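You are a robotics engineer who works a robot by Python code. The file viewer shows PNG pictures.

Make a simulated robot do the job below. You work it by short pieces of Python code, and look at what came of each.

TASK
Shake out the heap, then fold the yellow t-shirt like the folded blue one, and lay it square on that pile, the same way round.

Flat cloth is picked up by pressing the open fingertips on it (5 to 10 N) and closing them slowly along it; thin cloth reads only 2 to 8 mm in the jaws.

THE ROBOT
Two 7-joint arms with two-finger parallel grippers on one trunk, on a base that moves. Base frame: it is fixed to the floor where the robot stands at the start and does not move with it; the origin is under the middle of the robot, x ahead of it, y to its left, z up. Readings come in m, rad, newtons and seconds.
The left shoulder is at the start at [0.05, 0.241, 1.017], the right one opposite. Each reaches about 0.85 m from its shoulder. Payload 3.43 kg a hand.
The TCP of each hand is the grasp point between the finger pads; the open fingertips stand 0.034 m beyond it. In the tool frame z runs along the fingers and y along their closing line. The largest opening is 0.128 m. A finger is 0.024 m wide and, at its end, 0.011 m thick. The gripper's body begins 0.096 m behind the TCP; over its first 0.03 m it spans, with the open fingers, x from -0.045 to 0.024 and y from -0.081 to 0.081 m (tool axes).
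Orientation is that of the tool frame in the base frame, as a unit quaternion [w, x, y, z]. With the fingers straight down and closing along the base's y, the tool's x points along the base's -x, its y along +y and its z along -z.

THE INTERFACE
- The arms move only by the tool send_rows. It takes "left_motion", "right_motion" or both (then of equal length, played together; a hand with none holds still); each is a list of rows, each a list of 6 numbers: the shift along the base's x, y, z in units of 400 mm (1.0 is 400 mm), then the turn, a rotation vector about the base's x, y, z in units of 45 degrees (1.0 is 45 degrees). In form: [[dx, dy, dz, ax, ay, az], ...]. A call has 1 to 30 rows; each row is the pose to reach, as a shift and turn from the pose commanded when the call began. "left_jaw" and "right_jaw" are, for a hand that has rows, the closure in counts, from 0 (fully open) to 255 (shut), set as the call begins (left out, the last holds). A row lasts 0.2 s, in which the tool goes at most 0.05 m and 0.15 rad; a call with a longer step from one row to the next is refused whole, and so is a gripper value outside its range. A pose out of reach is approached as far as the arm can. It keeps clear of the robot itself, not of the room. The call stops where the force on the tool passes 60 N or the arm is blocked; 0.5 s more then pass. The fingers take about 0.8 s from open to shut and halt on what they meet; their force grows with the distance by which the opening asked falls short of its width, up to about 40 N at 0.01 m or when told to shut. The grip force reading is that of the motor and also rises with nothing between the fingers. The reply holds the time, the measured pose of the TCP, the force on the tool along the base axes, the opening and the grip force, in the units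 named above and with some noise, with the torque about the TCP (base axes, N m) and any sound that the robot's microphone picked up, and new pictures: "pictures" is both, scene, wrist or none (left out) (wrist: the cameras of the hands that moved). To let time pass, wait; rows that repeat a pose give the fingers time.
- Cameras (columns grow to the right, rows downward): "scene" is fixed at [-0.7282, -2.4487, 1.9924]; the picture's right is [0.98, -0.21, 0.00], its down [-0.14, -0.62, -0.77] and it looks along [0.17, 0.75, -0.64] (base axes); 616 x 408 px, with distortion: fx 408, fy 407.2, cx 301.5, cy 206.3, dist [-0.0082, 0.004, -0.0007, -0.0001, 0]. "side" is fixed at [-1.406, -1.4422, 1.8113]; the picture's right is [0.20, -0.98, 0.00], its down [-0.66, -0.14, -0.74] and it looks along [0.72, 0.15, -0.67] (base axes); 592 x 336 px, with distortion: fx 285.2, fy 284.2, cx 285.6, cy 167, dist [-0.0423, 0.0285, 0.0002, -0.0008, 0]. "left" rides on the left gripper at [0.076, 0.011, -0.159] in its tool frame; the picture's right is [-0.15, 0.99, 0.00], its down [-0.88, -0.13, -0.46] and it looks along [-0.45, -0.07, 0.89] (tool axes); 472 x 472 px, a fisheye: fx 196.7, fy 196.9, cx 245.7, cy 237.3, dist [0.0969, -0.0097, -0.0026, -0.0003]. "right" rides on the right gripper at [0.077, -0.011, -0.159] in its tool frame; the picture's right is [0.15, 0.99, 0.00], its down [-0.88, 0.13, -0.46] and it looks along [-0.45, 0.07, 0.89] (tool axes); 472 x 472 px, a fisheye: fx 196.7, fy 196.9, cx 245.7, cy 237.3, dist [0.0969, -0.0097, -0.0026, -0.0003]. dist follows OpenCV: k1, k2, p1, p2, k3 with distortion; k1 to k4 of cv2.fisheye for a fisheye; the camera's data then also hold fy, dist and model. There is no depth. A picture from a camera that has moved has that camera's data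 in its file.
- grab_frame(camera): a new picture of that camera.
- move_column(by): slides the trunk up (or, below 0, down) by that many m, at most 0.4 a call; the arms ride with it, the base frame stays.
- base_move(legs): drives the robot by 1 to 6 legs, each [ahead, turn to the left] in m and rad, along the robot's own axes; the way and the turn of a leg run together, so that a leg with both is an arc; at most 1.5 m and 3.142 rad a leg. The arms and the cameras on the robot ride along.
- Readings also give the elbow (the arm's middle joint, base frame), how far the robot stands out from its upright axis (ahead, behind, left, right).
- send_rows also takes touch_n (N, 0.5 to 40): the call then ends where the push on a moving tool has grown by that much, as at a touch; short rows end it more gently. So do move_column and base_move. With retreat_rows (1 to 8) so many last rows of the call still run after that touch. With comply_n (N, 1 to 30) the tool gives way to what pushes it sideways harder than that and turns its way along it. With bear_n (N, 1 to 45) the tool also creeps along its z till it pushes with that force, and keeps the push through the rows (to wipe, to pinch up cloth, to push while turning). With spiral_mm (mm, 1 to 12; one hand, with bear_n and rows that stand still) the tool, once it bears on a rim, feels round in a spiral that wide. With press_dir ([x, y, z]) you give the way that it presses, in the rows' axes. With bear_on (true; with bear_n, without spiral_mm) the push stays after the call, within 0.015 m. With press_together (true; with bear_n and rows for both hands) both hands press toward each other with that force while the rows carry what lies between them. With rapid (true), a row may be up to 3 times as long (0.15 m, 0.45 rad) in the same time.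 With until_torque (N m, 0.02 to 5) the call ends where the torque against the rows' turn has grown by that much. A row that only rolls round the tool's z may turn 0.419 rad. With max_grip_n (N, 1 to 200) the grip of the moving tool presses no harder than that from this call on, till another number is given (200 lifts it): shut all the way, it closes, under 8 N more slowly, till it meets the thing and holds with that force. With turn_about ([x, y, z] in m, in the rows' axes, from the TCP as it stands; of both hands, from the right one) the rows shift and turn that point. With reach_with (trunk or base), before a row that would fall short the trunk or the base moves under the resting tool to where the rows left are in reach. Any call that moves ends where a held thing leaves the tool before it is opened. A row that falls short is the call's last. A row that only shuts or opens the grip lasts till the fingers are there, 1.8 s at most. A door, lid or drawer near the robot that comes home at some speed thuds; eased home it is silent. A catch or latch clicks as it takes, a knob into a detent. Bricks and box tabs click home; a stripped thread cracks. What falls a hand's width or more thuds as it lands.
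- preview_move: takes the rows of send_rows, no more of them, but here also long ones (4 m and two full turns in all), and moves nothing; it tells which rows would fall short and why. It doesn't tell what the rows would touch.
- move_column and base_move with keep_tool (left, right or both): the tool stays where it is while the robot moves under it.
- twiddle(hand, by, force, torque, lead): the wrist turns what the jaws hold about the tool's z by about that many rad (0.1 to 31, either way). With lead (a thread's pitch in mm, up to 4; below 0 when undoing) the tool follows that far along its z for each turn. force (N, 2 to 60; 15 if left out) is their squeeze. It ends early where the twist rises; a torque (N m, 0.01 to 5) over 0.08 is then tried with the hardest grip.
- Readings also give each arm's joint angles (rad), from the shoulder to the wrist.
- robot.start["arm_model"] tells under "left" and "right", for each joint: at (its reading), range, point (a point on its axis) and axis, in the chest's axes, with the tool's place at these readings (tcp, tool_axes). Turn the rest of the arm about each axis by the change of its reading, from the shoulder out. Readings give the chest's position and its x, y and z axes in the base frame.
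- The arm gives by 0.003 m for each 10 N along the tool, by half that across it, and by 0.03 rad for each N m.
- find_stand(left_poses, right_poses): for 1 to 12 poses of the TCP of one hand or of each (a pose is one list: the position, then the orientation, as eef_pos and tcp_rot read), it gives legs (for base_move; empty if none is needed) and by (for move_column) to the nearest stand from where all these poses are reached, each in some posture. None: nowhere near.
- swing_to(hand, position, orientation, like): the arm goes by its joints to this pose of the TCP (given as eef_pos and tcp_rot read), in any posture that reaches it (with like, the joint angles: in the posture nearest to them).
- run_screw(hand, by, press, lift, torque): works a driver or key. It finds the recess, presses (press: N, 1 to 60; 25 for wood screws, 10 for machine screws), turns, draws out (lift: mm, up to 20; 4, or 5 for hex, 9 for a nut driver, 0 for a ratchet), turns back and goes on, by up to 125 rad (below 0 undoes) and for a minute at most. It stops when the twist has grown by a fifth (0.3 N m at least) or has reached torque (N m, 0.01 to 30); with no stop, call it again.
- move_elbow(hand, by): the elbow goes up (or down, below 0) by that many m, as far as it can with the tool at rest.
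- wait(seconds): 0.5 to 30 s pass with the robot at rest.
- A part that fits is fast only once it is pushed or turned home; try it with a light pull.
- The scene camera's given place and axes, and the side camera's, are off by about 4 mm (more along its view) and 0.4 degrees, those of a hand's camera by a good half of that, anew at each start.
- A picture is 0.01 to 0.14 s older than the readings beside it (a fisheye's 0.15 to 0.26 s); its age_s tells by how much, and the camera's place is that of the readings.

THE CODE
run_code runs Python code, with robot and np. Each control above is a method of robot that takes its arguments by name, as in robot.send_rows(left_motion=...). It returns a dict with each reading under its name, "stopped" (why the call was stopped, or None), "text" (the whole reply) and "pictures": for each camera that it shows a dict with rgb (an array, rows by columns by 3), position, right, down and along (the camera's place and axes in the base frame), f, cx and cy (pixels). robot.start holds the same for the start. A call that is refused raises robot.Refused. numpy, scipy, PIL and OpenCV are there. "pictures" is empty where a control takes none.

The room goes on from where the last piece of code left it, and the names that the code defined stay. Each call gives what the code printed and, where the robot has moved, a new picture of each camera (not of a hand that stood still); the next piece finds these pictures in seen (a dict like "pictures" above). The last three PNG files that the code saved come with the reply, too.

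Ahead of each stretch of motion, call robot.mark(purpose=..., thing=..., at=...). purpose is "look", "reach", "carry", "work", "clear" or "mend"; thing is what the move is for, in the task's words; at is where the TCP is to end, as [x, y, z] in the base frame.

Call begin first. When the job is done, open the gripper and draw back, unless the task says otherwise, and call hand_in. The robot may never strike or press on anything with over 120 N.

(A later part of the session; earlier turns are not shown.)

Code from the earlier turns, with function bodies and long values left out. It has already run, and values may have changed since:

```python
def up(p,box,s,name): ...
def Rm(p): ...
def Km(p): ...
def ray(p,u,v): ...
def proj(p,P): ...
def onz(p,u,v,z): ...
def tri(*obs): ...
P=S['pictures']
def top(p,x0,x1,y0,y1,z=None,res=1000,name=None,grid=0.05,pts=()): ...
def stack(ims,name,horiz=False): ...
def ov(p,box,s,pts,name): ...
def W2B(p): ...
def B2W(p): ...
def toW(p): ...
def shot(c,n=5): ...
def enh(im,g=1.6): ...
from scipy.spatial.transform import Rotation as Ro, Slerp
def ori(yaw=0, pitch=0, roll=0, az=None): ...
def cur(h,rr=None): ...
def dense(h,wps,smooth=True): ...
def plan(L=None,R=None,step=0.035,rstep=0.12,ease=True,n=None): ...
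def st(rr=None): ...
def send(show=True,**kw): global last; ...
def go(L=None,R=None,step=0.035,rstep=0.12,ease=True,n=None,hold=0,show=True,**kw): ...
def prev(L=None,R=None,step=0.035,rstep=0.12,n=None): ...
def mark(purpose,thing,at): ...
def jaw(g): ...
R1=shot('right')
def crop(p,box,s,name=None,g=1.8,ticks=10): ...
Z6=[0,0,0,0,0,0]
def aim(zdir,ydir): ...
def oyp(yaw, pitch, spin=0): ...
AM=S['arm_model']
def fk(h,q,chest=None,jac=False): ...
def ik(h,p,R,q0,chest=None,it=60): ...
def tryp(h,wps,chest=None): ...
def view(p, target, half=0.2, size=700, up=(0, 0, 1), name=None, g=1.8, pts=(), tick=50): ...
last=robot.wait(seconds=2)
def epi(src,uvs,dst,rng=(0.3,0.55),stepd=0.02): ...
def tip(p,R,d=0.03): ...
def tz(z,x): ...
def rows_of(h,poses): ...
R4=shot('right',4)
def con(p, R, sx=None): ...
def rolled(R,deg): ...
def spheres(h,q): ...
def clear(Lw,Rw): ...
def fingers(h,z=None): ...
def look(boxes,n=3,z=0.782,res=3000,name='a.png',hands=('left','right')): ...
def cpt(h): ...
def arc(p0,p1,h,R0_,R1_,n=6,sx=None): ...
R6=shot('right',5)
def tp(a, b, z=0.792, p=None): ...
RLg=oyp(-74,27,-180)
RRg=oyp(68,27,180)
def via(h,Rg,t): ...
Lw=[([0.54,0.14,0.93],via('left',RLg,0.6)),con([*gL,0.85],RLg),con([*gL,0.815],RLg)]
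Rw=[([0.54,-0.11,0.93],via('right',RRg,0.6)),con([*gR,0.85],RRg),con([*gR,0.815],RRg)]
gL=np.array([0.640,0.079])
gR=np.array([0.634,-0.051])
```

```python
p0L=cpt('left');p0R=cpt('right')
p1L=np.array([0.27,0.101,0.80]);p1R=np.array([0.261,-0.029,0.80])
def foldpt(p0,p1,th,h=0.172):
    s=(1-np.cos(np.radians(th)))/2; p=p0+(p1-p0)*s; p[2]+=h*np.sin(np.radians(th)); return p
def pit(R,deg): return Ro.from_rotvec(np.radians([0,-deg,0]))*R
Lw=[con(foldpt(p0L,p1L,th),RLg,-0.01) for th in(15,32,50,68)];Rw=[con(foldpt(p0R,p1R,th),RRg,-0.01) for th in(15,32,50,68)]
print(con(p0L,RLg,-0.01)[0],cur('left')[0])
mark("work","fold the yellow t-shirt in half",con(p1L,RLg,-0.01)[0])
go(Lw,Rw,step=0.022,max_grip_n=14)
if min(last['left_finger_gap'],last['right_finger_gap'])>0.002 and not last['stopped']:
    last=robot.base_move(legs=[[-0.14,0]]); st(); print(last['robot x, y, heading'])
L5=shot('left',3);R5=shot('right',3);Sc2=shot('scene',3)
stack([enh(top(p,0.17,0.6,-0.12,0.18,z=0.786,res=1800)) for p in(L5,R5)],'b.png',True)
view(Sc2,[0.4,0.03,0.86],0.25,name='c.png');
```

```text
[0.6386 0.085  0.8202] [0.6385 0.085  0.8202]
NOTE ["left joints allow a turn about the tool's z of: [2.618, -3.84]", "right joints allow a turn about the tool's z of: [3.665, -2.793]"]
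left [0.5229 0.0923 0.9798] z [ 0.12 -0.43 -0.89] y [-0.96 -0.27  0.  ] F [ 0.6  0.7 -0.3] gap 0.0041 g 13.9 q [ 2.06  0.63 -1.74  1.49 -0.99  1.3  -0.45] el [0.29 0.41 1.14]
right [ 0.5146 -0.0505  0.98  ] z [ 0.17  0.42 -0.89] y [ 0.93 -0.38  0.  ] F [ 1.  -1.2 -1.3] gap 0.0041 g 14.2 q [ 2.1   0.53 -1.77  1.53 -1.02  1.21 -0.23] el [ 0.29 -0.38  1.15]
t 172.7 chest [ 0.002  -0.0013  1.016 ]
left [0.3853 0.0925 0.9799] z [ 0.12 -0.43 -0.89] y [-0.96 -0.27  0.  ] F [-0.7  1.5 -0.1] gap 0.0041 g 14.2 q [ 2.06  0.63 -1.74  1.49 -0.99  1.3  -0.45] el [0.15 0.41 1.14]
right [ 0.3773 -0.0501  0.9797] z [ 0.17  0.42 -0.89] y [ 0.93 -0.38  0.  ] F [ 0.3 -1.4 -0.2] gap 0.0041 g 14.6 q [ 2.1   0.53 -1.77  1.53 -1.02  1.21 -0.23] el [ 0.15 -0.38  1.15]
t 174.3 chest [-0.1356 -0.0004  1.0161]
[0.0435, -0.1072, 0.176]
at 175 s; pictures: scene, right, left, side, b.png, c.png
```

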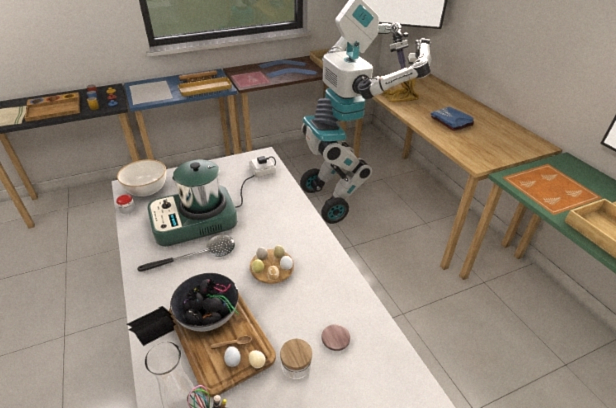

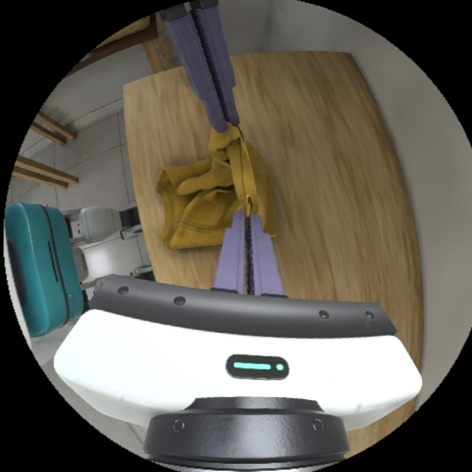

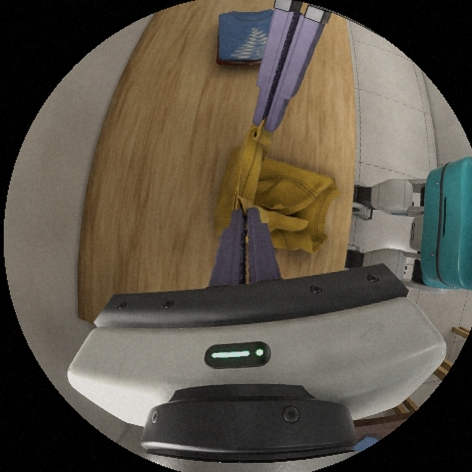

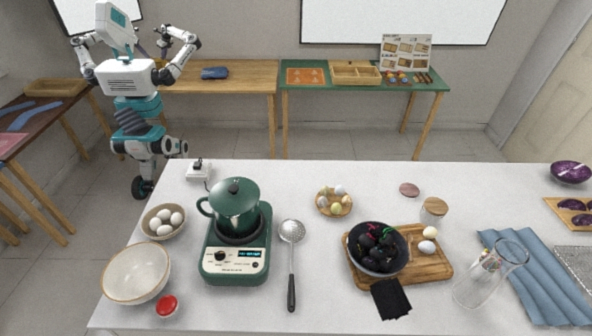

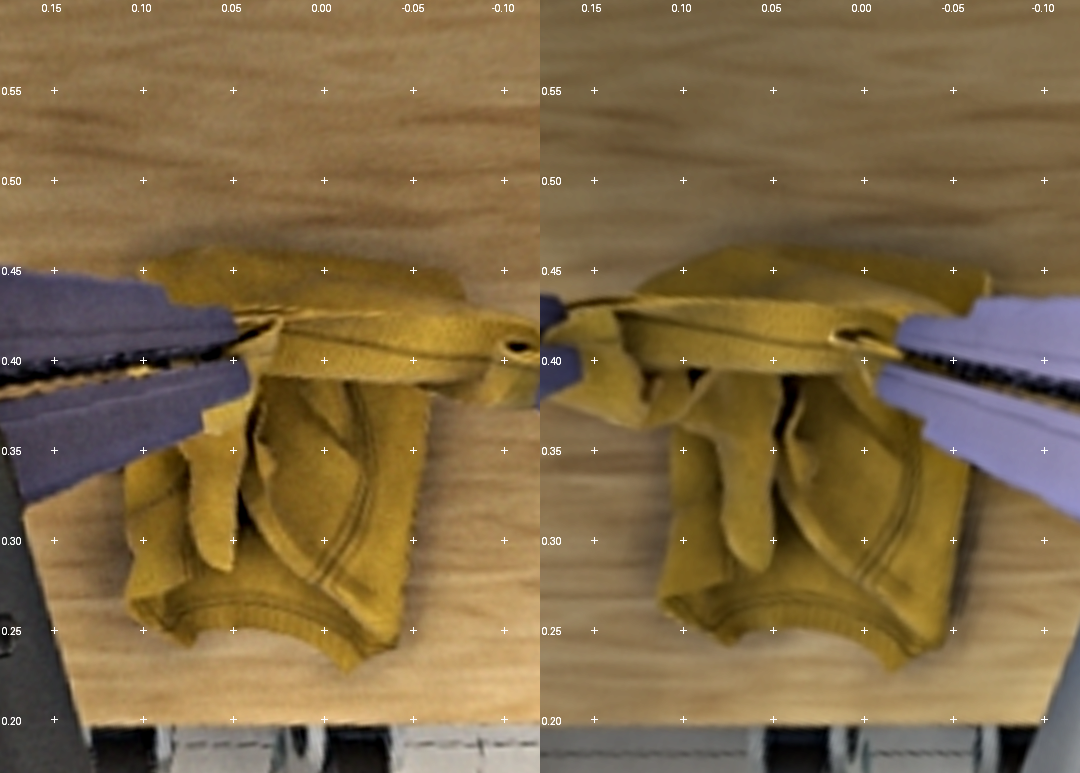

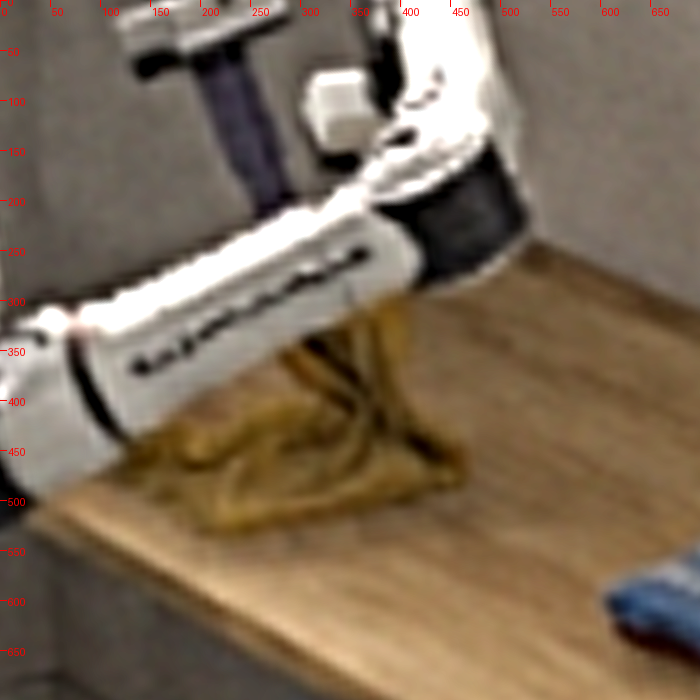

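```python
p1L=np.array([0.277,0.099,0.799]);p1R=np.array([0.268,-0.031,0.798])
ths=[(128,4),(146,9),(163,14),(180,17)]
Lw=[con(foldpt(p0L,p1L,th,0.165),pit(RLg,d_),-0.01) for th,d_ in ths];Rw=[con(foldpt(p0R,p1R,th,0.165),pit(RRg,d_),-0.01) for th,d_ in ths]
clear(Lw,Rw);tryp('left',Lw);tryp('right',Rw)
t_=robot.preview_move(**plan(Lw,Rw,0.02))['text'];print(t_)
if t_.startswith('every'):
    mark("work","fold the yellow t-shirt in half",Lw[-1][0])
    go(Lw,Rw,step=0.02)
    L5=shot('left',3);R5=shot('right',3);Sc2=shot('scene',3)
    stack([enh(top(p,0.17,0.52,-0.12,0.18,z=0.795,res=2200)) for p in(L5,R5)],'b.png',True)
    view(Sc2,[0.35,0.03,0.82],0.2,name='c.png');
```

```text
gaps [0.075, 0.075, 0.075, 0.075, 0.075, 0.075, 0.075, 0.075]
left [0.343 0.101 0.961] err 0.000 [ 2.03  0.79 -1.67  1.79 -1.13  1.23 -0.3 ] el [0.13 0.45 1.12]
left [0.301 0.104 0.924] err 0.000 [ 1.95  0.92 -1.63  2.08 -1.33  1.15 -0.14] el [0.11 0.47 1.09]
left [0.275 0.105 0.88 ] err 0.000 [ 1.83  1.01 -1.62  2.29 -1.59  1.07  0.  ] el [0.09 0.49 1.06]
left [0.265 0.105 0.832] err 0.000 [ 1.65  1.04 -1.63  2.39 -1.86  1.02  0.09] el [0.09 0.5  1.03]
right [ 0.333 -0.041  0.96 ] err 0.000 [ 2.06  0.62 -1.7   1.81 -1.2   1.14 -0.02] el [ 0.14 -0.41  1.14]
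right [ 0.291 -0.039  0.923] err 0.000 [ 2.    0.7  -1.67  2.09 -1.44  1.07  0.21] el [ 0.14 -0.43  1.12]
right [ 0.265 -0.037  0.879] err 0.000 [ 1.89  0.73 -1.68  2.29 -1.75  1.05  0.42] el [ 0.14 -0.44  1.09]
right [ 0.255 -0.037  0.831] err 0.000 [ 1.73  0.73 -1.71  2.38 -2.05  1.07  0.54] el [ 0.15 -0.44  1.05]
every row is in reach
NOTE ["left joints allow a turn about the tool's z of: [3.316, -2.793]", "right joints allow a turn about the tool's z of: [3.142, -4.538]"]
left [0.2641 0.105  0.8323] z [ 0.38 -0.44 -0.81] y [-0.92 -0.28 -0.28] F [-0.1  0.7  3.1] gap 0.0041 g 14.3 q [ 1.98  1.   -1.99  2.39 -1.84  0.84  0.15] el [0.09 0.49 1.08]
right [ 0.2547 -0.0367  0.8313] z [ 0.42  0.42 -0.8 ] y [ 0.89 -0.37  0.27] F [-1.  -2.3 -0.2] gap 0.0041 g 14.8 q [ 2.07  0.64 -2.06  2.38 -2.04  0.81  0.7 ] el [ 0.14 -0.41  1.13]
t 177.5 chest [-0.1362 -0.0004  1.016 ]
at 178 s; pictures: scene, right, left, side, b.png, c.png
```

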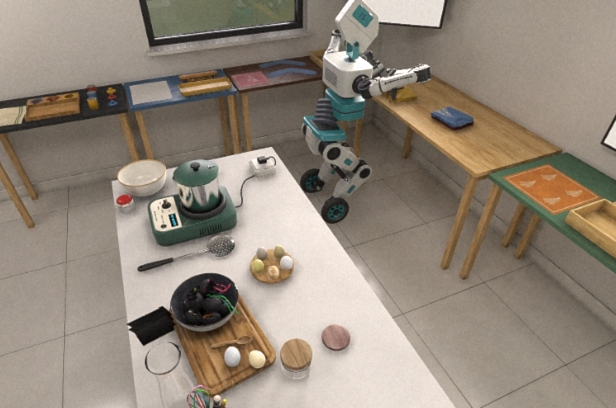

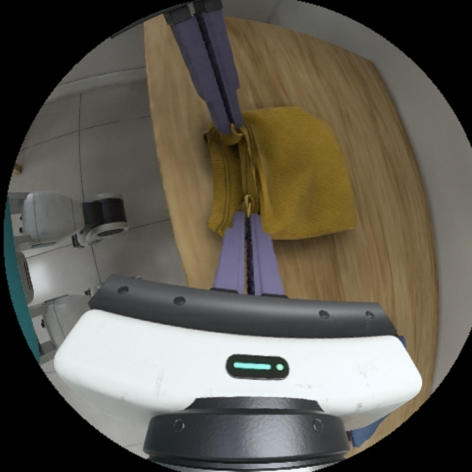

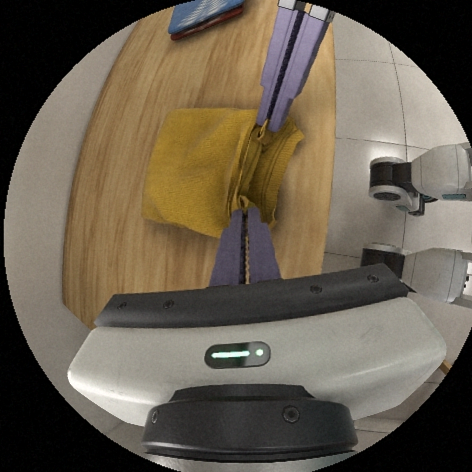

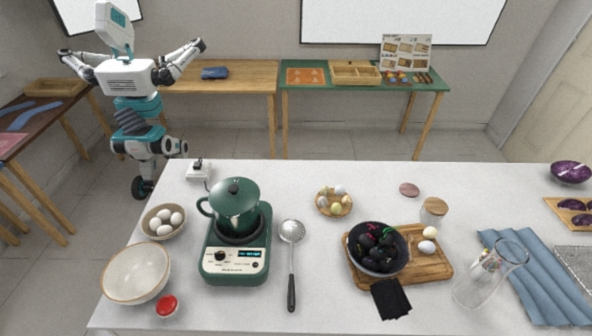

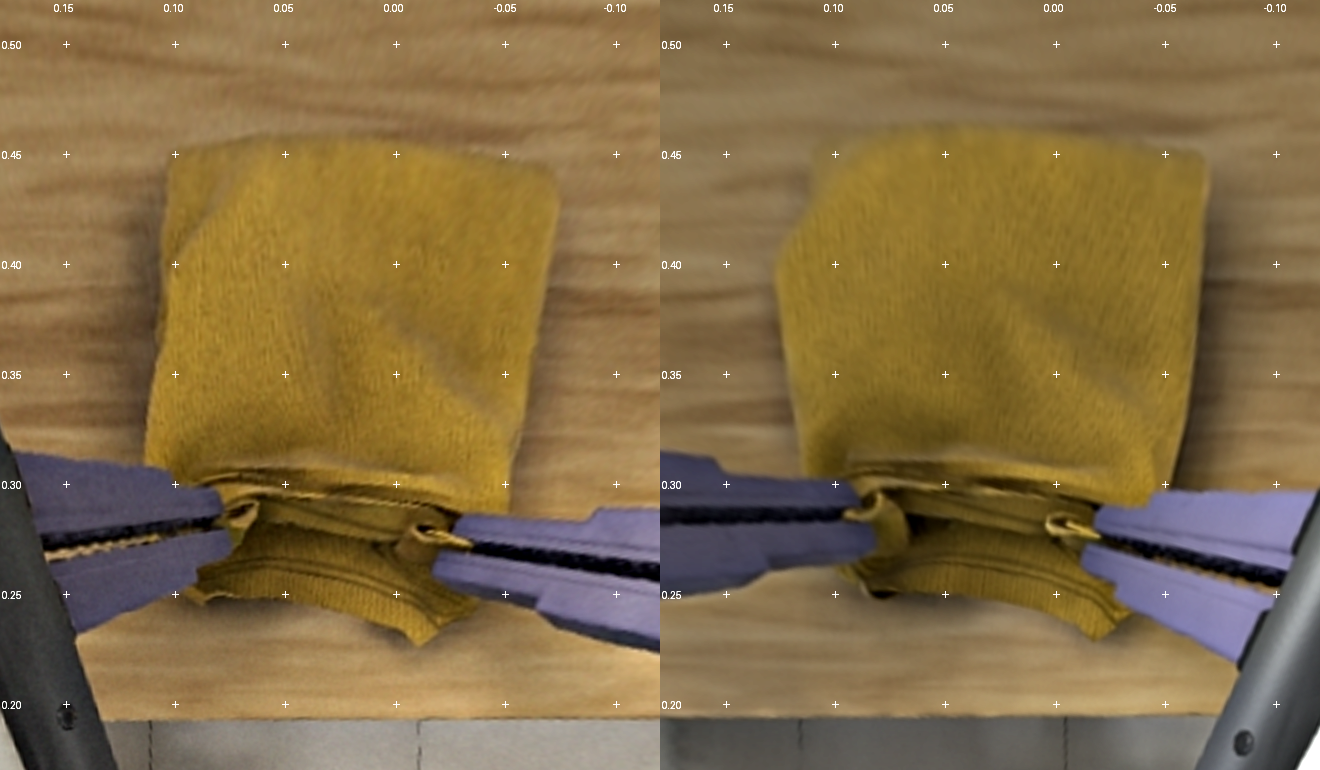

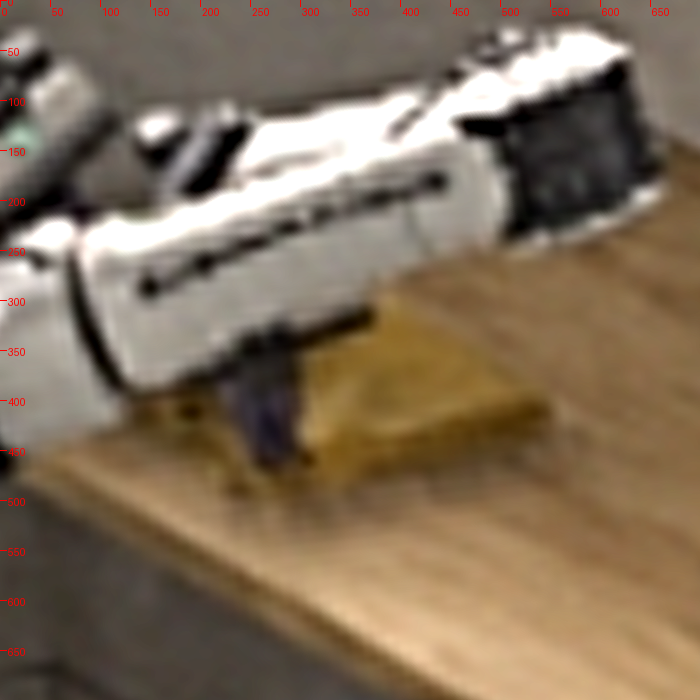

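```python
ims=[top(p,0.32,0.60,-0.56,-0.26,z=0.808,res=2000,grid=0.02) for p in(R1,R4,R6)]
stack(ims,'a.png',True)
PC=np.array([0.452,-0.403,0]); pa=np.radians(-80.4); nn=np.array([np.cos(pa),np.sin(pa),0]); mm=np.array([-nn[1],nn[0],0])
def hands(s,z,pitch,lean=24,w=0.062,ang=None):
    yaw=(np.degrees(pa) if ang is None else ang)
    Rz=Ro.from_euler('z',yaw,degrees=True); n_=Rz.apply([1,0,0]); m_=Rz.apply([0,1,0])
    RL_=Rz*pit(oyp(-90,lean,-180),pitch); RR_=Rz*pit(oyp(90,lean,180),pitch)
    c=PC+s*n_+[0,0,z]
    return con(c+w*m_,RL_,-0.01),con(c-w*m_,RR_,-0.01)
keys=[hands(-0.095,1.04,0),hands(0.0,0.93,-12),hands(0.08,0.825,-28)]
ql0=np.array([2.06,0.63,-1.74,1.49,-0.99,1.3,-0.45]);qr0=np.array([2.1,0.53,-1.77,1.53,-1.02,1.21,-0.23])
res=[]
for ab in(-0.03,-0.1):
  for bb in(-0.3,-0.4,-0.5,-0.6):
    for psi in(-55,-40,-25,-10,5):
        ch=(Ro.from_euler('z',psi,degrees=True).as_matrix(),np.array([ab,bb,1.0165])); worst=0;e_=0;qs=[]
        for h,q,i in(('left',ql0,0),('right',qr0,1)):
            lim=np.array(AM[h]['range'])
            for k in keys:
                q,e,_=ik(h,k[i][0],k[i][1],q,ch,it=35); e_=max(e_,e); worst=max(worst,np.max(np.abs((q-lim.mean(1))/((lim[:,1]-lim[:,0])/2))))
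            qs.append(q.round(2))
        if e_<0.002: res.append((round(worst,2),ab,bb,psi,qs))
for x in sorted(res,key=lambda x:x[0])[:10]: print(x)
```

```text
at 178 s; pictures: a.png
```

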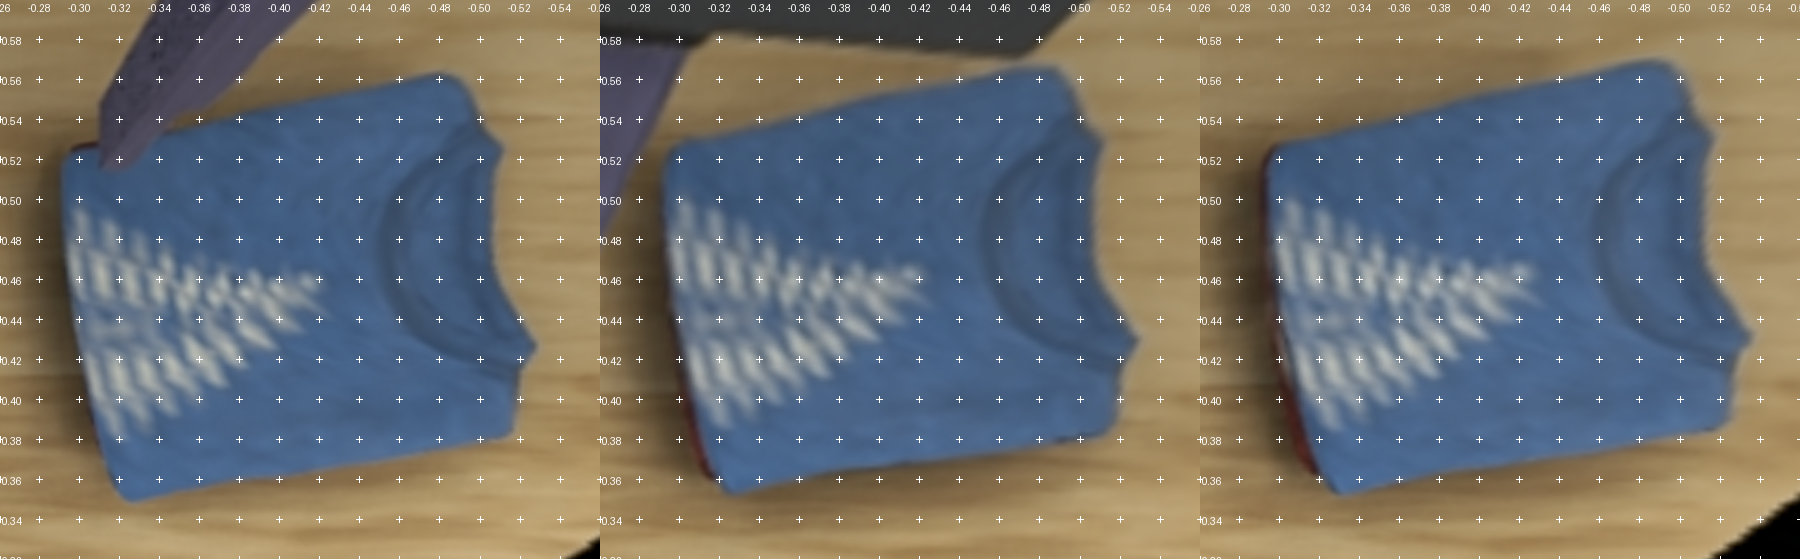

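```python
PC=np.array([0.456,-0.406,0]); pa=np.radians(-79.8); nn=np.array([np.cos(pa),np.sin(pa),0]); mm=np.array([-nn[1],nn[0],0])
def hands(s,z,pitch,ll=8,lr=28,w=0.062,ang=None,t=0):
    yaw=(np.degrees(pa) if ang is None else ang)
    Rz=Ro.from_euler('z',yaw,degrees=True); m_=Rz.apply([0,1,0])
    RL_=Rz*pit(oyp(-90,ll,-180),pitch); RR_=Rz*pit(oyp(90,lr,180),pitch)
    c=PC+s*nn+t*mm+[0,0,z]
    return con(c+w*m_,RL_,-0.005),con(c-w*m_,RR_,-0.01)
keys=[hands(-0.095,1.03,0),hands(0.0,0.93,-10),hands(0.08,0.825,-25)]
res=[]
for ab in(-0.02,):
  for bb in(-0.4,-0.5,-0.6,-0.7):
    for psi in(-45,-30,-15,0):
        ch=(Ro.from_euler('z',psi,degrees=True).as_matrix(),np.array([ab,bb,1.0165])); es=[];qs=[]
        for h,q,i in(('left',ql0,0),('right',qr0,1)):
            for k in keys:
                q,e,_=ik(h,k[i][0],k[i][1],q,ch,it=35); es.append(round(e,3)); qs.append(q.round(2))
        res.append((max(es),ab,bb,psi,es,qs))
for x in sorted(res,key=lambda x:x[0])[:9]:
    print(x[:5]); 
    if x[0]<0.003: print(np.array(x[5]))
```

```text
(np.float64(0.008), -0.02, -0.4, -30, [np.float64(0.008), np.float64(0.0), np.float64(0.0), np.float64(0.0), np.float64(0.0), np.float64(0.0)])
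(np.float64(0.027), -0.02, -0.4, -15, [np.float64(0.001), np.float64(0.0), np.float64(0.027), np.float64(0.0), np.float64(0.0), np.float64(0.0)])
(np.float64(0.053), -0.02, -0.5, 0, [np.float64(0.008), np.float64(0.0), np.float64(0.053), np.float64(0.0), np.float64(0.0), np.float64(0.0)])
(np.float64(0.075), -0.02, -0.5, -15, [np.float64(0.006), np.float64(0.0), np.float64(0.0), np.float64(0.075), np.float64(0.0), np.float64(0.0)])
(np.float64(0.102), -0.02, -0.4, -45, [np.float64(0.068), np.float64(0.0), np.float64(0.0), np.float64(0.102), np.float64(0.0), np.float64(0.0)])
(np.float64(0.16), -0.02, -0.6, 0, [np.float64(0.014), np.float64(0.0), np.float64(0.0), np.float64(0.16), np.float64(0.0), np.float64(0.0)])
(np.float64(0.168), -0.02, -0.4, 0, [np.float64(0.012), np.float64(0.012), np.float64(0.168), np.float64(0.0), np.float64(0.0), np.float64(0.0)])
(np.float64(0.172), -0.02, -0.5, -30, [np.float64(0.023), np.float64(0.0), np.float64(0.0), np.float64(0.172), np.float64(0.0), np.float64(0.0)])
(np.float64(0.233), -0.02, -0.5, -45, [np.float64(0.214), np.float64(0.031), np.float64(0.0), np.float64(0.233), np.float64(0.094), np.float64(0.0)])
at 178 s; pictures: none, as the robot has not moved
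```

```python
res=[]
for zc in(1.0165,1.09):
  for bb in(-0.40,-0.44,-0.48):
    for psi in(-30,-22,-14):
        ch=(Ro.from_euler('z',psi,degrees=True).as_matrix(),np.array([-0.02,bb,zc])); es=[];qs=[];worst=0
        for h,q,i in(('left',ql0,0),('right',qr0,1)):
            lim=np.array(AM[h]['range'])
            for k in keys:
                q,e,_=ik(h,k[i][0],k[i][1],q,ch,it=50); es.append(round(float(e),3)); qs.append(q.round(2)); worst=max(worst,np.max(np.abs((q-lim.mean(1))/((lim[:,1]-lim[:,0])/2))))
        res.append((round(max(es)*20+worst,3),zc,bb,psi,es,qs))
for x in sorted(res,key=lambda x:x[0])[:6]:
    print(x[:5]); print(np.array(x[5]))
```

```text
(np.float64(0.947), 1.09, -0.4, -22, [0.0, 0.0, 0.0, 0.0, 0.0, 0.0])
[[ 2.17  0.85 -1.78  1.49 -1.06  1.89 -1.89]
 [ 1.98  0.49 -1.92  1.28 -1.1   1.75 -1.83]
 [ 1.62 -0.12 -1.97  0.42 -1.27  1.9  -2.06]
 [ 2.41 -0.26 -1.63  1.48 -1.19  1.2   1.2 ]
 [ 2.11  0.09 -1.79  1.87 -1.52  0.94  1.33]
 [ 1.73  0.46 -1.9   1.94 -1.73  0.66  1.12]]
(np.float64(1.0), 1.09, -0.4, -30, [0.0, 0.0, 0.0, 0.001, 0.0, 0.0])
[[ 2.23  1.07 -1.78  1.63 -1.09  1.96 -1.8 ]
 [ 2.02  0.73 -1.92  1.47 -1.13  1.76 -1.74]
 [ 1.71  0.22 -2.01  0.86 -1.18  1.81 -1.83]
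 [ 2.42 -0.37 -1.58  1.38 -1.16  1.17  1.1 ]
 [ 2.09 -0.05 -1.75  1.75 -1.47  0.92  1.2 ]
 [ 1.7   0.28 -1.86  1.8  -1.61  0.66  0.96]]
(np.float64(1.021), 1.09, -0.44, -14, [0.0, 0.0, 0.003, 0.0, 0.0, 0.0])
[[ 2.14  0.73 -1.78  1.37 -1.06  1.88 -2.04]
 [ 1.96  0.37 -1.91  1.18 -1.1   1.75 -1.95]
 [ 1.56 -0.32 -1.94  0.13 -1.38  1.93 -2.27]
 [ 2.41 -0.28 -1.66  1.44 -1.19  1.24  1.3 ]
 [ 2.14  0.1  -1.81  1.91 -1.55  0.98  1.5 ]
 [ 1.76  0.51 -1.93  2.05 -1.92  0.7   1.42]]
(np.float64(1.065), 1.0165, -0.4, -30, [0.004, 0.0, 0.0, 0.0, 0.0, 0.0])
[[ 2.56  0.91 -2.1   1.43 -0.9   1.98 -1.92]
 [ 2.23  0.64 -2.06  1.35 -0.97  1.83 -1.82]
 [ 1.87  0.2  -2.09  0.85 -1.05  1.9  -1.87]
 [ 2.52 -0.37 -1.52  1.19 -1.03  1.31  0.94]
 [ 2.2  -0.02 -1.65  1.66 -1.28  1.02  1.07]
 [ 1.82  0.31 -1.75  1.8  -1.44  0.78  0.9 ]]
(np.float64(1.145), 1.0165, -0.4, -22, [0.0, 0.0, 0.008, 0.0, 0.0, 0.0])
[[ 2.37  0.73 -1.93  1.29 -0.92  1.98 -1.99]
 [ 2.14  0.42 -2.    1.16 -0.96  1.84 -1.91]
 [ 1.75 -0.14 -2.09  0.38 -1.11  1.98 -2.1 ]
 [ 2.5  -0.26 -1.57  1.29 -1.06  1.33  1.05]
 [ 2.21  0.12 -1.68  1.78 -1.32  1.05  1.19]
 [ 1.84  0.49 -1.77  1.94 -1.53  0.79  1.04]]
(np.float64(1.18), 1.09, -0.44, -22, [0.0, 0.0, 0.0, 0.01, 0.0, 0.0])
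[[ 2.19  0.95 -1.79  1.53 -1.09  1.93 -1.95]
 [ 2.    0.61 -1.92  1.39 -1.12  1.75 -1.85]
 [ 1.69  0.09 -2.    0.77 -1.21  1.83 -1.94]
 [ 2.42 -0.37 -1.6   1.33 -1.18  1.23  1.2 ]
 [ 2.12 -0.03 -1.77  1.79 -1.52  0.96  1.38]
 [ 1.74  0.34 -1.9   1.92 -1.8   0.67  1.27]]
at 178 s; pictures: none, as the robot has not moved
```

```python
pL,RL_=cur('left');pR,RR_=cur('right')
go([(pL+[-0.005,0,0],RL_)],[(pR+[-0.004,0,0],RR_)],n=2,ease=False,show=False)
mark("clear","yellow t-shirt hem",pL+[-0.02,0,0.04])
send(left_motion=[Z6]*2,right_motion=[Z6]*2,left_jaw=jaw(0.018),right_jaw=jaw(0.018),max_grip_n=200,show=False)
Rz=Ro.from_euler('z',-5,degrees=True)
RLg=Rz*oyp(-90,8,-180); RRg=Rz*oyp(90,28,180)
Lw=[(pL+[-0.022,0,0.012],RL_),con([0.256,0.098,0.84],RLg,-0.005)];Rw=[(pR+[-0.021,0,0.012],RR_),con([0.244,-0.033,0.84],RRg,-0.01)]
clear(Lw,Rw)
go(Lw,Rw,step=0.015,rstep=0.1)
L5,R5=look([(0.19,0.35,-0.08,0.14),(0.19,0.35,-0.08,0.14)],z=0.79,n=4,res=3300)
```

```text
NOTE ["left joints allow a turn about the tool's z of: [3.316, -2.793]", "right joints allow a turn about the tool's z of: [3.142, -4.538]"]
NOTE ["left joints allow a turn about the tool's z of: [3.316, -2.793]", "right joints allow a turn about the tool's z of: [3.142, -4.538]"]
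gaps [0.075, 0.075, 0.075, 0.05]
NOTE ["left joints allow a turn about the tool's z of: [2.618, -3.84]", "right joints allow a turn about the tool's z of: [4.014, -2.793]"]
left [0.256  0.0978 0.875 ] z [-0.02 -0.13 -0.99] y [-1.    0.09  0.  ] F [-0.4  1.3 -1.3] gap 0.0181 g 0.0 q [ 2.08  0.63 -1.86  1.96 -1.12  1.32 -0.42] el [0.15 0.41 1.14]
right [ 0.2445 -0.0406  0.8742] z [ 0.04  0.47 -0.88] y [ 1.   -0.09  0.  ] F [-0.3 -1.6 -1.4] gap 0.0181 g 0.1 q [ 2.09  0.7  -1.93  2.09 -1.11  0.9  -0.26] el [ 0.13 -0.43  1.13]
t 182.6 chest [-0.136  -0.0005  1.0155]
at 183 s; pictures: scene, right, left, side, a.png
```

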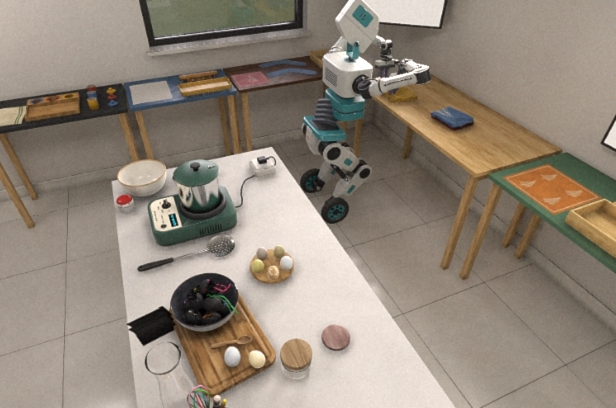

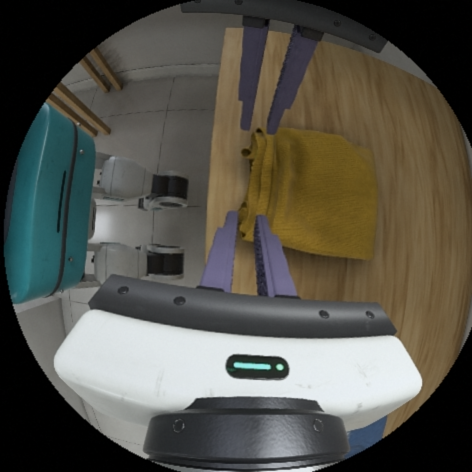

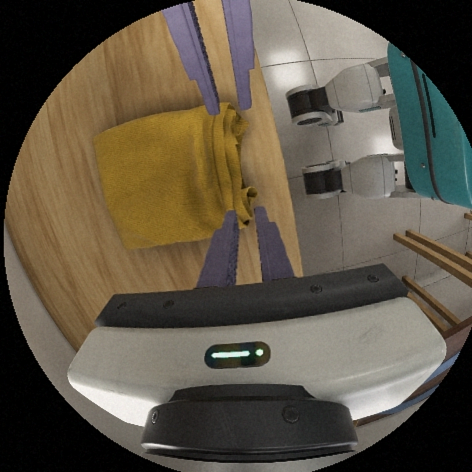

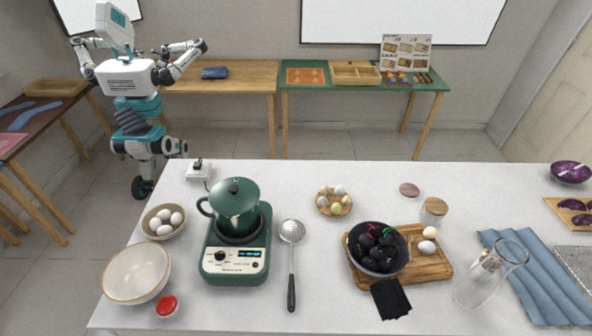

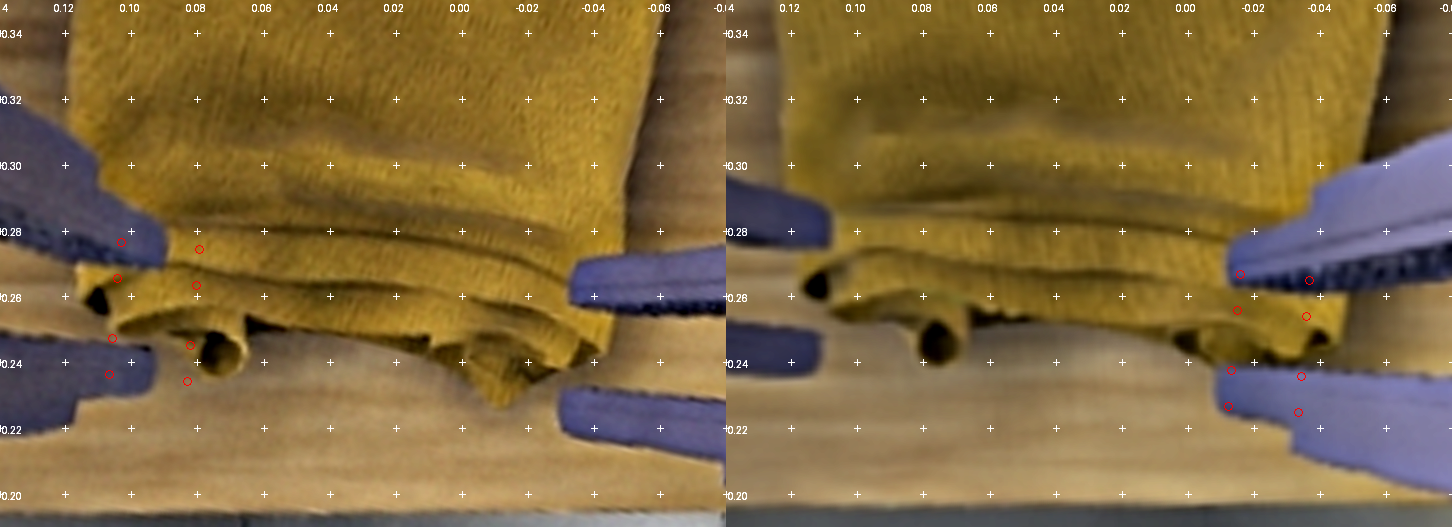

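```python
gL=np.array([0.264,0.098]); gR=np.array([0.253,-0.035])
mark("reach","folded yellow t-shirt",con([*gL,0.785],RLg,-0.005)[0])
go([con([*gL,0.83],RLg,-0.005),con([*gL,0.797],RLg,-0.005)],[con([*gR,0.83],RRg,-0.01),con([*gR,0.798],RRg,-0.01)],step=0.009,ease=False,left_jaw=jaw(0.054),right_jaw=jaw(0.054),show=False)
go([con([*gL,0.776],RLg,-0.005)],[con([*gR,0.778],RRg,-0.01)],step=0.004,ease=False,touch_n=5,show=False)
print(cpt('left'),cpt('right'))
send(left_motion=[Z6]*5,right_motion=[Z6]*5,bear_n=7,press_dir=[0,0,-1])
print(cpt('left'),cpt('right'))
L5,R5=look([(0.19,0.35,-0.08,0.14),(0.19,0.35,-0.08,0.14)],z=0.788,n=3,res=3300)
```

```text
NOTE ["left joints allow a turn about the tool's z of: [2.618, -3.84]", "right joints allow a turn about the tool's z of: [3.84, -2.793]"]
NOTE ["left joints allow a turn about the tool's z of: [2.618, -3.84]", "right joints allow a turn about the tool's z of: [3.84, -2.793]", "stopped in row 4 (left hand): the force on the tool changed by as much as was asked; the commanded pose now lies on the row's line, as far along as the tool got"]
[0.265  0.0983 0.7913] [ 0.2532 -0.035   0.7903]
NOTE ["left joints allow a turn about the tool's z of: [2.618, -3.84]", "right joints allow a turn about the tool's z of: [3.84, -2.793]"]
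left [0.2645 0.0977 0.8244] z [-0.   -0.14 -0.99] y [-1.    0.09 -0.01] F [-0.4  1.6  6. ] gap 0.054 g 0.0 q [ 2.    0.62 -1.94  1.98 -1.24  1.21 -0.41] el [0.16 0.4  1.12]
right [ 0.2532 -0.0419  0.8224] z [ 0.05  0.46 -0.88] y [ 1.   -0.09  0.01] F [-0.6 -1.8  7.2] gap 0.054 g 0.0 q [ 1.99  0.68 -2.    2.08 -1.24  0.81 -0.25] el [ 0.14 -0.42  1.11]
t 186.8 chest [-0.1369 -0.0005  1.0158]
[0.2649 0.0984 0.79  ] [ 0.2541 -0.0349  0.7877]
at 187 s; pictures: scene, right, left, side, a.png
```

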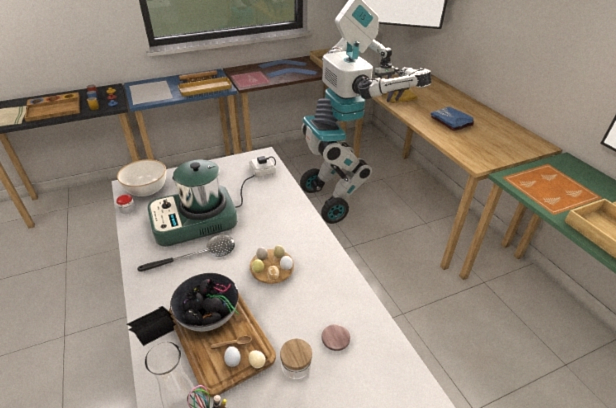

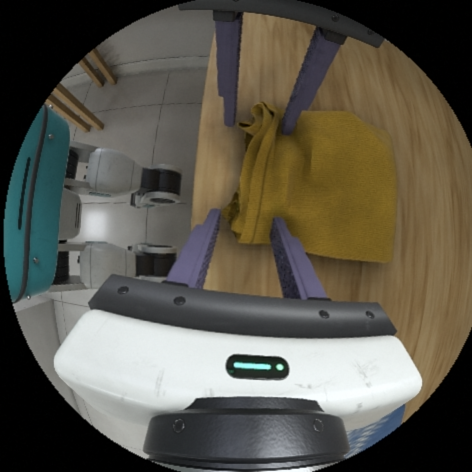

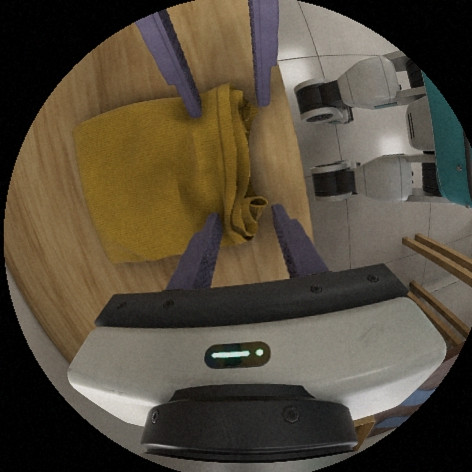

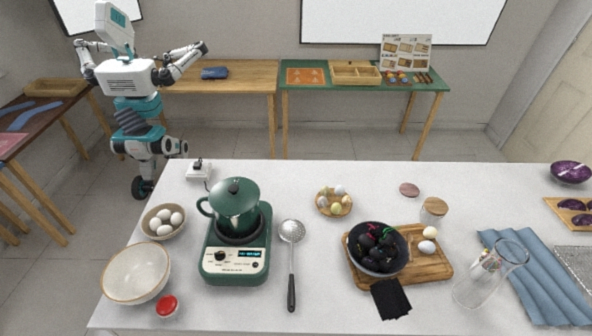

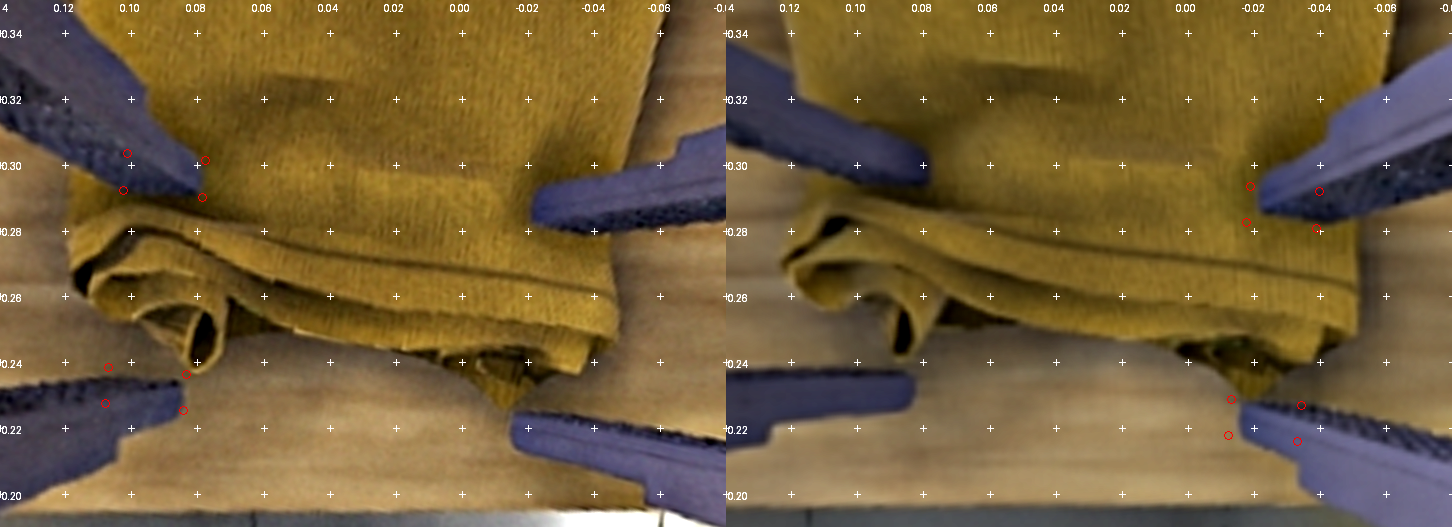

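```python
def pivot(h,deg):
    p,R=cur(h); c=cpt(h)+np.array([0.03,0,0.0005]); Q=Ro.from_rotvec(np.radians(-deg)*Rz.apply([0,1,0]))
    return (c+Q.apply(p-c),Q*R)
mark("work","folded yellow t-shirt",cur('left')[0])
go([pivot('left',8)],[pivot('right',5)],n=3,ease=False,show=False)
send(left_motion=[Z6]*3,right_motion=[Z6]*3,bear_n=6,press_dir=[0,0,-1])
for h in('left','right'): print(h,np.array(fingers(h))[:,2].round(4))
send(left_motion=[Z6]*4,right_motion=[Z6]*4,left_jaw=255,right_jaw=255,bear_n=6,press_dir=[0,0,-1],max_grip_n=7)
L5,R5=look([(0.19,0.35,-0.08,0.14),(0.19,0.35,-0.08,0.14)],z=0.788,n=3,res=3300)
```

```text
NOTE ["left joints allow a turn about the tool's z of: [2.618, -3.491]", "right joints allow a turn about the tool's z of: [3.665, -2.793]"]
NOTE ["left joints allow a turn about the tool's z of: [2.618, -3.491]", "right joints allow a turn about the tool's z of: [3.665, -2.793]"]
left [0.26   0.0982 0.8199] z [ 0.14 -0.15 -0.98] y [-0.98  0.08 -0.15] F [0.8 1.2 6.6] gap 0.054 g 0.0 q [ 2.04  0.66 -1.97  2.13 -1.41  1.13 -0.27] el [0.15 0.42 1.12]
right [ 0.2502 -0.0417  0.8198] z [ 0.12  0.46 -0.88] y [ 0.99 -0.09  0.09] F [-0.3 -2.7  5.7] gap 0.054 g 0.1 q [ 2.03  0.68 -2.04  2.16 -1.39  0.75 -0.14] el [ 0.14 -0.42  1.12]
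t 188.7 chest [-0.1367 -0.0005  1.0157]
left [0.7891 0.7907 0.7924 0.7941 0.7809 0.7792 0.7842 0.7825]
right [0.7818 0.7808 0.793  0.792  0.7868 0.7878 0.798  0.7991]
NOTE ["left joints allow a turn about the tool's z of: [2.618, -3.491]", "right joints allow a turn about the tool's z of: [3.665, -2.793]"]
left [0.2604 0.0981 0.8221] z [ 0.14 -0.15 -0.98] y [-0.98  0.08 -0.15] F [0.8 1.  4.9] gap 0.013 g 5.1 q [ 2.04  0.66 -1.96  2.12 -1.41  1.13 -0.27] el [0.15 0.42 1.12]
right [ 0.2501 -0.0423  0.821 ] z [ 0.13  0.46 -0.88] y [ 0.99 -0.09  0.1 ] F [ 0.3 -1.7  6.1] gap 0.0143 g 4.3 q [ 2.03  0.68 -2.03  2.16 -1.4   0.75 -0.13] el [ 0.14 -0.43  1.12]
t 193.0 chest [-0.1366 -0.0005  1.0157]
at 193 s; pictures: scene, right, left, side, a.png
```

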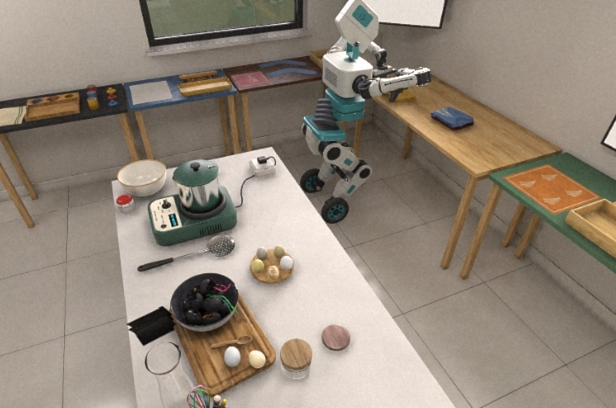

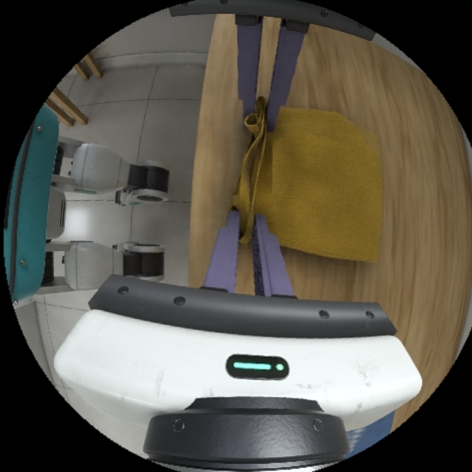

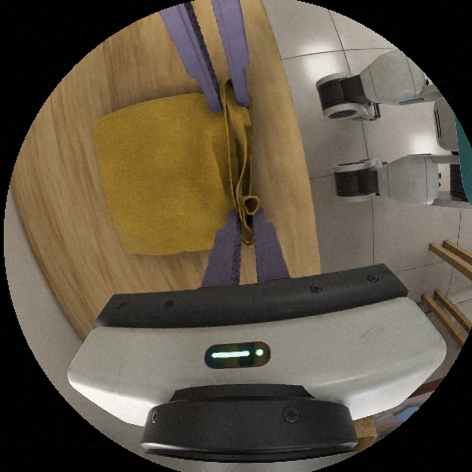

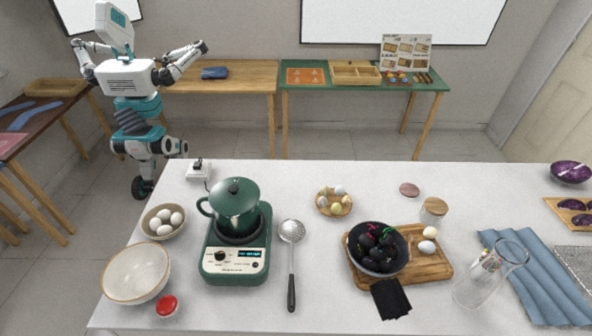

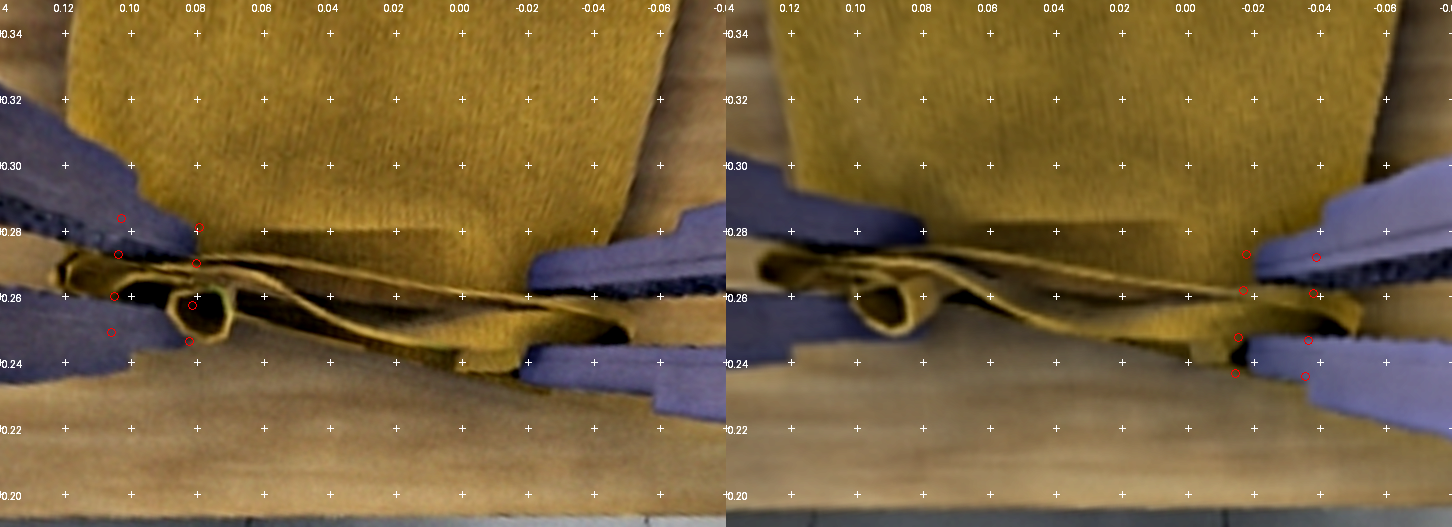

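```python
send(left_motion=[Z6]*2,right_motion=[Z6]*2,left_jaw=255,right_jaw=255,max_grip_n=22)
pL,RL_=cur('left');pR,RR_=cur('right')
mark("carry","folded yellow t-shirt",pL+[0.025,0,0.075])
go([(pL+[0.003,0,0.025],RL_),(pL+[0.022,-0.002,0.075],RL_)],[(pR+[0.003,0,0.025],RR_),(pR+[0.022,-0.002,0.075],RR_)],step=0.018)
L5=shot('left',3);R5=shot('right',3);Sc2=shot('scene',5)
T=[0.28,0.03,0.83]
stack([view(p,T,0.13,up=(1,0,0))['im'] for p in(L5,R5)],'a.png',True)
view(Sc2,[0.32,0.03,0.84],0.18,name='c.png');
```

```text
NOTE ["left joints allow a turn about the tool's z of: [2.618, -3.491]", "right joints allow a turn about the tool's z of: [3.665, -2.793]"]
left [0.2609 0.0975 0.8224] z [ 0.14 -0.15 -0.98] y [-0.98  0.08 -0.15] F [0.9 1.2 7. ] gap 0.0076 g 24.9 q [ 2.04  0.66 -1.96  2.12 -1.41  1.13 -0.26] el [0.15 0.41 1.12]
right [ 0.2506 -0.0426  0.8214] z [ 0.12  0.46 -0.88] y [ 0.99 -0.09  0.09] F [-0.9 -1.2  6. ] gap 0.0078 g 22.7 q [ 2.02  0.69 -2.03  2.16 -1.38  0.76 -0.15] el [ 0.14 -0.43  1.12]
t 194.5 chest [-0.1366 -0.0005  1.0157]
NOTE ["left joints allow a turn about the tool's z of: [2.618, -3.84]", "right joints allow a turn about the tool's z of: [4.014, -2.793]"]
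left [0.2821 0.0964 0.8934] z [ 0.13 -0.15 -0.98] y [-0.99  0.08 -0.15] F [-0.7  2.4 -0.7] gap 0.007 g 19.2 q [ 2.12  0.65 -1.84  1.98 -1.23  1.29 -0.39] el [0.14 0.41 1.15]
right [ 0.2717 -0.0438  0.8933] z [ 0.11  0.46 -0.88] y [ 0.99 -0.09  0.08] F [-0.8  0.4 -1.1] gap 0.007 g 20.0 q [ 2.09  0.7  -1.88  2.04 -1.15  0.94 -0.28] el [ 0.13 -0.43  1.14]
t 196.7 chest [-0.136  -0.0005  1.0157]
at 197 s; pictures: scene, right, left, side, a.png, c.png
```

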